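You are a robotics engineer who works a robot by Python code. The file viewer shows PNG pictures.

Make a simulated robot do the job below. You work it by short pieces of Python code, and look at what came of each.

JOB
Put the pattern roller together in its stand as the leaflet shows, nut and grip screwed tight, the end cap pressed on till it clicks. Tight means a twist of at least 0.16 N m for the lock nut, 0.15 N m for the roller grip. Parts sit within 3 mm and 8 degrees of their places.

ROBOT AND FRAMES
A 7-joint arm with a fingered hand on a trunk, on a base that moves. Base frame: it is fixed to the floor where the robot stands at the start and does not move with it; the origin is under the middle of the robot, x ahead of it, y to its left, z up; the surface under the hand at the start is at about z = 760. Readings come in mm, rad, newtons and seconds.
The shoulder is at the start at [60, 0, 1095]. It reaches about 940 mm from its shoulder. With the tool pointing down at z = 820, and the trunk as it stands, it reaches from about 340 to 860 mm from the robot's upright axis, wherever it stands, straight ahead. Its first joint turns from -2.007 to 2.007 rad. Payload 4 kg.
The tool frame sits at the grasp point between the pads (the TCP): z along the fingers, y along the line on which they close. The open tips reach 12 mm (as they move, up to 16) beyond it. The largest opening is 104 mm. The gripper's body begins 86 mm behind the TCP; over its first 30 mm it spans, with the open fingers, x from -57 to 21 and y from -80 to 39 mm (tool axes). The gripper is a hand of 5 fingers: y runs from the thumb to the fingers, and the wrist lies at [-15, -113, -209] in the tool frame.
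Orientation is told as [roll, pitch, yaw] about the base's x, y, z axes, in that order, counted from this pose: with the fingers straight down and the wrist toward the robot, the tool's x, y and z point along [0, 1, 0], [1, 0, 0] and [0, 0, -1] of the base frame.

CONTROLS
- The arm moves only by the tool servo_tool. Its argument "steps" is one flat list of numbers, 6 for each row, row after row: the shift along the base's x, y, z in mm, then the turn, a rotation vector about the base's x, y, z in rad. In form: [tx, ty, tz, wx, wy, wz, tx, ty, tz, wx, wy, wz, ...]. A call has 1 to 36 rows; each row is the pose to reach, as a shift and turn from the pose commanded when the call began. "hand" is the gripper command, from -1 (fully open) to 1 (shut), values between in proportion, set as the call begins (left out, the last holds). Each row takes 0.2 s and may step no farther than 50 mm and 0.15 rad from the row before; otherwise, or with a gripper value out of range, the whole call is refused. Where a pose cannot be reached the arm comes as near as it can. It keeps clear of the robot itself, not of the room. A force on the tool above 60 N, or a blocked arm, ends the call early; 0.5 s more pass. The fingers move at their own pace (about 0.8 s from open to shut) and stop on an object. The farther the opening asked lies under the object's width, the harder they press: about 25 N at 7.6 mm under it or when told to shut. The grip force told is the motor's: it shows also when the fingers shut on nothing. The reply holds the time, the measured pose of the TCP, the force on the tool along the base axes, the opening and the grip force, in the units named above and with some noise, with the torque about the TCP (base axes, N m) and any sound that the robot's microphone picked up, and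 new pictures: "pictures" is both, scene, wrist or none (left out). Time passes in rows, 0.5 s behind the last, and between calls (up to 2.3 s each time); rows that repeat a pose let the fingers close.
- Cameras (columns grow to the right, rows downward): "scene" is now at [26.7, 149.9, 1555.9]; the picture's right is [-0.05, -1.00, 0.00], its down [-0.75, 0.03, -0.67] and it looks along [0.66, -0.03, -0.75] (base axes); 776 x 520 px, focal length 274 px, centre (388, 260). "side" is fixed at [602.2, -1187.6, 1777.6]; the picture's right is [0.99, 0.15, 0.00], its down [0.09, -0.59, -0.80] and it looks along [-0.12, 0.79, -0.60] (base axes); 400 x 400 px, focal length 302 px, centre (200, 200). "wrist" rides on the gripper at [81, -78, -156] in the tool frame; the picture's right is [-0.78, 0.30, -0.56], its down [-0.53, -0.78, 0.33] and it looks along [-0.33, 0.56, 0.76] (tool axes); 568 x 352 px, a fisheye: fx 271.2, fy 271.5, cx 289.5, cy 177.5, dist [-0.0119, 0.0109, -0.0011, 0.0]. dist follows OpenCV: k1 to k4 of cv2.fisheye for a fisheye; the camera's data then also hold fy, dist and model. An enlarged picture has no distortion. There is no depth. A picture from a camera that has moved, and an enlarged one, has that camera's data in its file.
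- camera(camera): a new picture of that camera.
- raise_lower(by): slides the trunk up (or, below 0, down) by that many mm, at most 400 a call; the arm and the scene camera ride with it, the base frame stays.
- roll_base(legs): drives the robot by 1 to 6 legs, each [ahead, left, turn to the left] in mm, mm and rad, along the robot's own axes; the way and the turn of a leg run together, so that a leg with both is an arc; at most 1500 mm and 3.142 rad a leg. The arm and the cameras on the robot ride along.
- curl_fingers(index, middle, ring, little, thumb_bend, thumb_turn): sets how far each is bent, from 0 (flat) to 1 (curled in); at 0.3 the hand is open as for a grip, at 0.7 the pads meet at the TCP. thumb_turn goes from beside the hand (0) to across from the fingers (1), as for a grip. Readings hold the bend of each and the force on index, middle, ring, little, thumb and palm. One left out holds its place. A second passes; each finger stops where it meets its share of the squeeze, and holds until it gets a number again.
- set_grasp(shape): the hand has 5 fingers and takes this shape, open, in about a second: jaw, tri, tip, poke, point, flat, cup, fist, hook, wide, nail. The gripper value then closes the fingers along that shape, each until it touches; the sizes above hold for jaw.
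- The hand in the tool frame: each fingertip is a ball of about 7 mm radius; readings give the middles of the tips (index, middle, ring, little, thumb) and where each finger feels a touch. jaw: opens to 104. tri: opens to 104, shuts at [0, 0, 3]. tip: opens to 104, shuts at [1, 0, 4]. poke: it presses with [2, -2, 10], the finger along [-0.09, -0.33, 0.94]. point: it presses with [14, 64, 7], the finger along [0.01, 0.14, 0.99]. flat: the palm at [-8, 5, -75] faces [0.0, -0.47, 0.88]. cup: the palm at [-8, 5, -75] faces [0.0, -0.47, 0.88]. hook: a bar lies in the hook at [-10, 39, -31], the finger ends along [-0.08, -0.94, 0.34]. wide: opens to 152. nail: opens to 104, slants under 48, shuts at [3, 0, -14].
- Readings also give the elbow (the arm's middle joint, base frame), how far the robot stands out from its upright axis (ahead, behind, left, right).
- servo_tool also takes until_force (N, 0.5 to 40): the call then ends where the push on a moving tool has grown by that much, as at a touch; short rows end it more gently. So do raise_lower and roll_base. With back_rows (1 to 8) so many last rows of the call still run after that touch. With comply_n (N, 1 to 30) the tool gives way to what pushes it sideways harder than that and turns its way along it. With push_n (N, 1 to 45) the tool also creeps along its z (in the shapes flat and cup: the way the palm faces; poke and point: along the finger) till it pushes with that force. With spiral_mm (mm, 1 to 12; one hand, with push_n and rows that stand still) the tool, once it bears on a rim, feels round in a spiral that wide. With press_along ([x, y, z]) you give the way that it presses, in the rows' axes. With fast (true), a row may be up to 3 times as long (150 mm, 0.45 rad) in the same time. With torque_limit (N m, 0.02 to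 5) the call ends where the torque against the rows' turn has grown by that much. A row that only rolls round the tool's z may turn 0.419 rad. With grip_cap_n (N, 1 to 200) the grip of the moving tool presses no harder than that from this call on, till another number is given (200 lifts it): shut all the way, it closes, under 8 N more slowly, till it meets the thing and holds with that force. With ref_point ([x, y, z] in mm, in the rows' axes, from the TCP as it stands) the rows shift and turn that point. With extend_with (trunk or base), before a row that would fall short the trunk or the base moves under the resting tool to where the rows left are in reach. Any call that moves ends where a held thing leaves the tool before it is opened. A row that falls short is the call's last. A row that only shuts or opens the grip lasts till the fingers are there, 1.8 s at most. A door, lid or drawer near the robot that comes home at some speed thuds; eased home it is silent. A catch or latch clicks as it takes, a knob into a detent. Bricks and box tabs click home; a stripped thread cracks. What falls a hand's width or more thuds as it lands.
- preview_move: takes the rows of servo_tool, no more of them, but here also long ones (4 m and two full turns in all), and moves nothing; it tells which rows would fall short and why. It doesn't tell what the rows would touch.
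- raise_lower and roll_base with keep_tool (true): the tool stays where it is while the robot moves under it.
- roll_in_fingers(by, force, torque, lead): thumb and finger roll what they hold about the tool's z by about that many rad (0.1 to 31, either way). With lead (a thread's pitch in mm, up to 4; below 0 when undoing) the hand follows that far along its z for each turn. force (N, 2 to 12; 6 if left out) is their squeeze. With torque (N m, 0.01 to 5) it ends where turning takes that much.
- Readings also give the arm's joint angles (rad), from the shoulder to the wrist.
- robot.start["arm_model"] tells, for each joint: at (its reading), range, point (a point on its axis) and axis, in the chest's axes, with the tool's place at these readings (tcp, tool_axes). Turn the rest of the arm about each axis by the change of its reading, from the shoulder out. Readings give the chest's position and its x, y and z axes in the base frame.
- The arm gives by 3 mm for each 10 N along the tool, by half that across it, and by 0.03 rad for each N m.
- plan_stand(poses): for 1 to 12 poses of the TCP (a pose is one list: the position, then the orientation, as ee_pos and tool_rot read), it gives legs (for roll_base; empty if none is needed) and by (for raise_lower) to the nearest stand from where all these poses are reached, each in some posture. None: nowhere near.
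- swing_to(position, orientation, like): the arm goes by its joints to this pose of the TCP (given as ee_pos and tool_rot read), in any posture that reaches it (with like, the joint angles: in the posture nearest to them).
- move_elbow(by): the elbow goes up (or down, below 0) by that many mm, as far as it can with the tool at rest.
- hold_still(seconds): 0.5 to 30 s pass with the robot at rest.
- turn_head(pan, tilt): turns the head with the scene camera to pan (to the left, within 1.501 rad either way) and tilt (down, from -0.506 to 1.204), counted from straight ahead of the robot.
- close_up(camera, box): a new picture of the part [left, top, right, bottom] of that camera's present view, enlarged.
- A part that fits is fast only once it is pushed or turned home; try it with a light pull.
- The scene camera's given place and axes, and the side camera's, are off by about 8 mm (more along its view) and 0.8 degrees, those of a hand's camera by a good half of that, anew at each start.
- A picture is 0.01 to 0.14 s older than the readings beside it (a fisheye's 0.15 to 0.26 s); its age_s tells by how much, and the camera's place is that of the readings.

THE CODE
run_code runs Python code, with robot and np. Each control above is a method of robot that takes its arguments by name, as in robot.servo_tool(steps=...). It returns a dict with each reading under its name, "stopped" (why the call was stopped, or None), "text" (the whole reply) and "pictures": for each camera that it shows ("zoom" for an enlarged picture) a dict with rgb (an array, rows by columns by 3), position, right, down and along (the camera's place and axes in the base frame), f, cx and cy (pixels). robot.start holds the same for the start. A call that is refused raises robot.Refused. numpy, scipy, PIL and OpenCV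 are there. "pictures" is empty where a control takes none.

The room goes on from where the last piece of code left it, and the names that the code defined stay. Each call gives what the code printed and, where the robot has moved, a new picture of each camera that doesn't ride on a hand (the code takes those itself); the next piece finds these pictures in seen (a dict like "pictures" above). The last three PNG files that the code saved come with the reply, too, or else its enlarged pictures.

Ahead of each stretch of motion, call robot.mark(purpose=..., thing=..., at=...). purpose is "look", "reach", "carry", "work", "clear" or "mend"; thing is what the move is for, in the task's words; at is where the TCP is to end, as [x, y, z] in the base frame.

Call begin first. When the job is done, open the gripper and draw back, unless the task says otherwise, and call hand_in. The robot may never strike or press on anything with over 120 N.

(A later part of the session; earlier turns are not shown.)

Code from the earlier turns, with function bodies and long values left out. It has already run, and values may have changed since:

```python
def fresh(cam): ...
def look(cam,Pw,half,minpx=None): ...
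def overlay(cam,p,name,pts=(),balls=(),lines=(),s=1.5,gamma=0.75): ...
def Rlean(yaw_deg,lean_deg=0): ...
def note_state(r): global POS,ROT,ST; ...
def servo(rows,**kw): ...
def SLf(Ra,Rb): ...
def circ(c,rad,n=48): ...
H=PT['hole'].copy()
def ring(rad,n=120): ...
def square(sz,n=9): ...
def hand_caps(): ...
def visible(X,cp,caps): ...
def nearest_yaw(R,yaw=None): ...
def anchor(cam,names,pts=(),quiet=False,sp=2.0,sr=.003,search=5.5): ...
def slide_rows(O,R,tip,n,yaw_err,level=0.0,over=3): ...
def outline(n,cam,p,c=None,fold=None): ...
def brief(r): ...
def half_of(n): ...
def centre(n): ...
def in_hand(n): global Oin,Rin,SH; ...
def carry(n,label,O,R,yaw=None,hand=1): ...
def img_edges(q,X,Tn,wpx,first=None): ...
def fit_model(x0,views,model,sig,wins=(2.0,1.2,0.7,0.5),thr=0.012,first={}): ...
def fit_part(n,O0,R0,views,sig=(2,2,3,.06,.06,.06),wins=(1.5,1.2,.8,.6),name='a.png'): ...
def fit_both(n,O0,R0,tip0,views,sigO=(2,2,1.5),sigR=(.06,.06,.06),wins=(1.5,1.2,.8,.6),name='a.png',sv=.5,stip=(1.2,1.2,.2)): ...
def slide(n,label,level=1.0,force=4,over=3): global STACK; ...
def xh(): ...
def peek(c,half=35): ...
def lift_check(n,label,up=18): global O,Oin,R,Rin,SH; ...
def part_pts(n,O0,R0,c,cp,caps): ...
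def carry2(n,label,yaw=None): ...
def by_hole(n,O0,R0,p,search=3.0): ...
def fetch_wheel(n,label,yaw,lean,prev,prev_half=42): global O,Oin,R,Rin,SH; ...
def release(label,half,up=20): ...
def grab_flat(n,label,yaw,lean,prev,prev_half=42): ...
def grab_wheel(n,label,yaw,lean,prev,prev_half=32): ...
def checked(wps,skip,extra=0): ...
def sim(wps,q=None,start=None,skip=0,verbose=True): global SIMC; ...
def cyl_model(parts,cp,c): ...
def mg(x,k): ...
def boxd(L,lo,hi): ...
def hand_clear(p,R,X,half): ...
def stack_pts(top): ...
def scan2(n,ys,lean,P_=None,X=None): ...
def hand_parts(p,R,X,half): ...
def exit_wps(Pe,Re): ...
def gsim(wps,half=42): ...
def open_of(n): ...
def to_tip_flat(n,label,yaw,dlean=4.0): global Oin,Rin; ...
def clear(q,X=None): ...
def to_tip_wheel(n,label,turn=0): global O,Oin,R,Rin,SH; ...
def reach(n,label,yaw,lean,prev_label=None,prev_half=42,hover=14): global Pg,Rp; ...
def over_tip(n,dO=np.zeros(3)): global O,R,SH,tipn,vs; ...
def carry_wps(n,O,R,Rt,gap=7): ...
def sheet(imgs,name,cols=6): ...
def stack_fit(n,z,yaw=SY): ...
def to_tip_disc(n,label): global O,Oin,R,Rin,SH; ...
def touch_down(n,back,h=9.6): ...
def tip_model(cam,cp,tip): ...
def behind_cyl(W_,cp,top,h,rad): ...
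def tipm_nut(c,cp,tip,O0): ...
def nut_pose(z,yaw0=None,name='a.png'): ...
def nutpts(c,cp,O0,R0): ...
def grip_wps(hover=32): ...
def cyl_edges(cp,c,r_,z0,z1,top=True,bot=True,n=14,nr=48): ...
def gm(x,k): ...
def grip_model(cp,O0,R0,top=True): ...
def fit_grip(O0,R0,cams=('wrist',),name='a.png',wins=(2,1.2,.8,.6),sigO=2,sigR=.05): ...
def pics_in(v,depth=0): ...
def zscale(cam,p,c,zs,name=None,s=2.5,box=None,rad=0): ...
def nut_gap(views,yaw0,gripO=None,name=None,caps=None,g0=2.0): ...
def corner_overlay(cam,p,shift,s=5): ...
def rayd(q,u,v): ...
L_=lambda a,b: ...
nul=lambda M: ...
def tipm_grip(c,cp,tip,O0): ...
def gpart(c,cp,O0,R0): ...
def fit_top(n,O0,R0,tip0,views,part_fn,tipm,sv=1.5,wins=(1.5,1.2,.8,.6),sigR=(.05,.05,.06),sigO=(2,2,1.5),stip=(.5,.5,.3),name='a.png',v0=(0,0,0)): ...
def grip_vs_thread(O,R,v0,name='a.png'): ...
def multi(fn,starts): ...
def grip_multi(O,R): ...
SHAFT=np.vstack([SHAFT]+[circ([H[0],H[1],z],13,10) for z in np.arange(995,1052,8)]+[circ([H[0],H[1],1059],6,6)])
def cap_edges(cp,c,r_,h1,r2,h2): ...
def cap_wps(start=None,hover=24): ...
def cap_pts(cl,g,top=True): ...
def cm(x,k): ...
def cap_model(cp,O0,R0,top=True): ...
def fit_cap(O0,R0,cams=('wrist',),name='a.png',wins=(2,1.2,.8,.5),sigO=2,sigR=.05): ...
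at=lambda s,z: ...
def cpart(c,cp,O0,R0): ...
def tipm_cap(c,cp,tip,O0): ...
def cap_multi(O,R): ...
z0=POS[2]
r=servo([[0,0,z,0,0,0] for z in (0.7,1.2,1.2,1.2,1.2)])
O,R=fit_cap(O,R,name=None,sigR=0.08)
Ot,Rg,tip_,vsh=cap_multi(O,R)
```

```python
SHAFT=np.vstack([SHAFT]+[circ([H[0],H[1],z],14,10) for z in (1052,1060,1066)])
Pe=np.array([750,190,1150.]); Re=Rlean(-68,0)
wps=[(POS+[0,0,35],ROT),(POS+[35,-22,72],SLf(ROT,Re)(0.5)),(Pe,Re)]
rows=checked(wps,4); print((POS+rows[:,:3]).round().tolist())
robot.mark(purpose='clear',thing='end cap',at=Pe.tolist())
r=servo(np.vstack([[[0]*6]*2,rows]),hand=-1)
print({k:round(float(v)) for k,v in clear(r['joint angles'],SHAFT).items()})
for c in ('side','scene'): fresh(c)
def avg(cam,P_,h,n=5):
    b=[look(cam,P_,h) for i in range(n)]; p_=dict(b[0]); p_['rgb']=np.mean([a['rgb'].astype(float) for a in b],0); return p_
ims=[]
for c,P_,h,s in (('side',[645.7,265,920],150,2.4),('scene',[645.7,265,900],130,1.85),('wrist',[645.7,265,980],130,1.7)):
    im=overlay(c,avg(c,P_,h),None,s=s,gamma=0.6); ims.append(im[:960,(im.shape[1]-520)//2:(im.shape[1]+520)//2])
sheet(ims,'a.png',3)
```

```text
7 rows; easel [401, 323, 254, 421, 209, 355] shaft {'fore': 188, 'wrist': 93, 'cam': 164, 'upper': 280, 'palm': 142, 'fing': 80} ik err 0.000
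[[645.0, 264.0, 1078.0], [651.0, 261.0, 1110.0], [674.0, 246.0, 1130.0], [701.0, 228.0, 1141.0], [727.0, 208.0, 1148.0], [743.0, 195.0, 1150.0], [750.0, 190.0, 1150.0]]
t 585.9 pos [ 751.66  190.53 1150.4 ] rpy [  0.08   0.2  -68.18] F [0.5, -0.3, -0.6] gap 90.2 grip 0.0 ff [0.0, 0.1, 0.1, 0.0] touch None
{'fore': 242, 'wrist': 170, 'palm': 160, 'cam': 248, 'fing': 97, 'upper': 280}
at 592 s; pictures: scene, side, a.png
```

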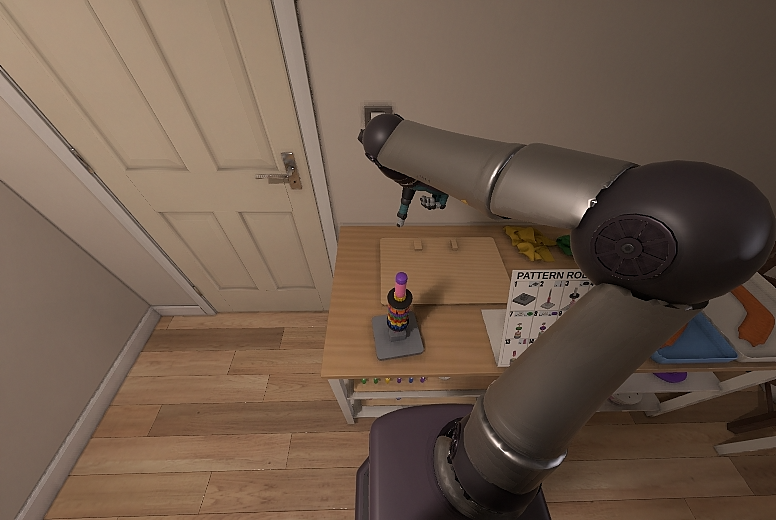

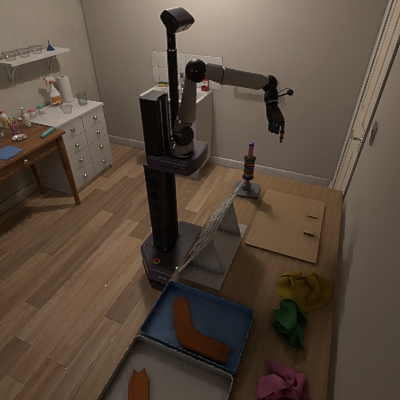

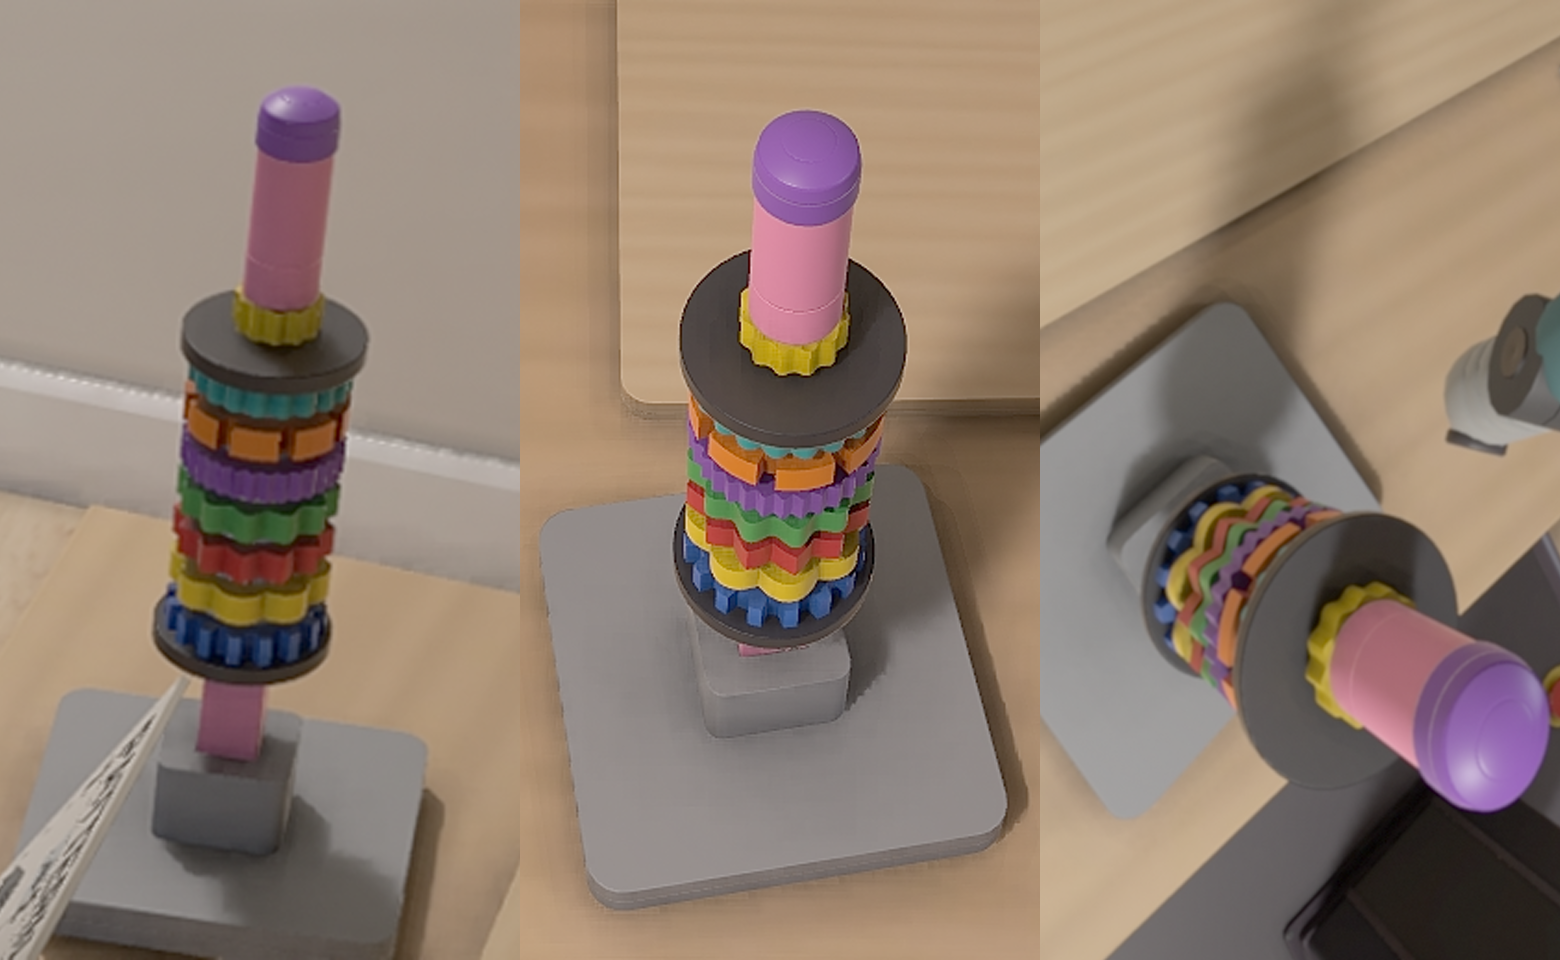

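Request:
hand_in()

```text
Handed in.
```

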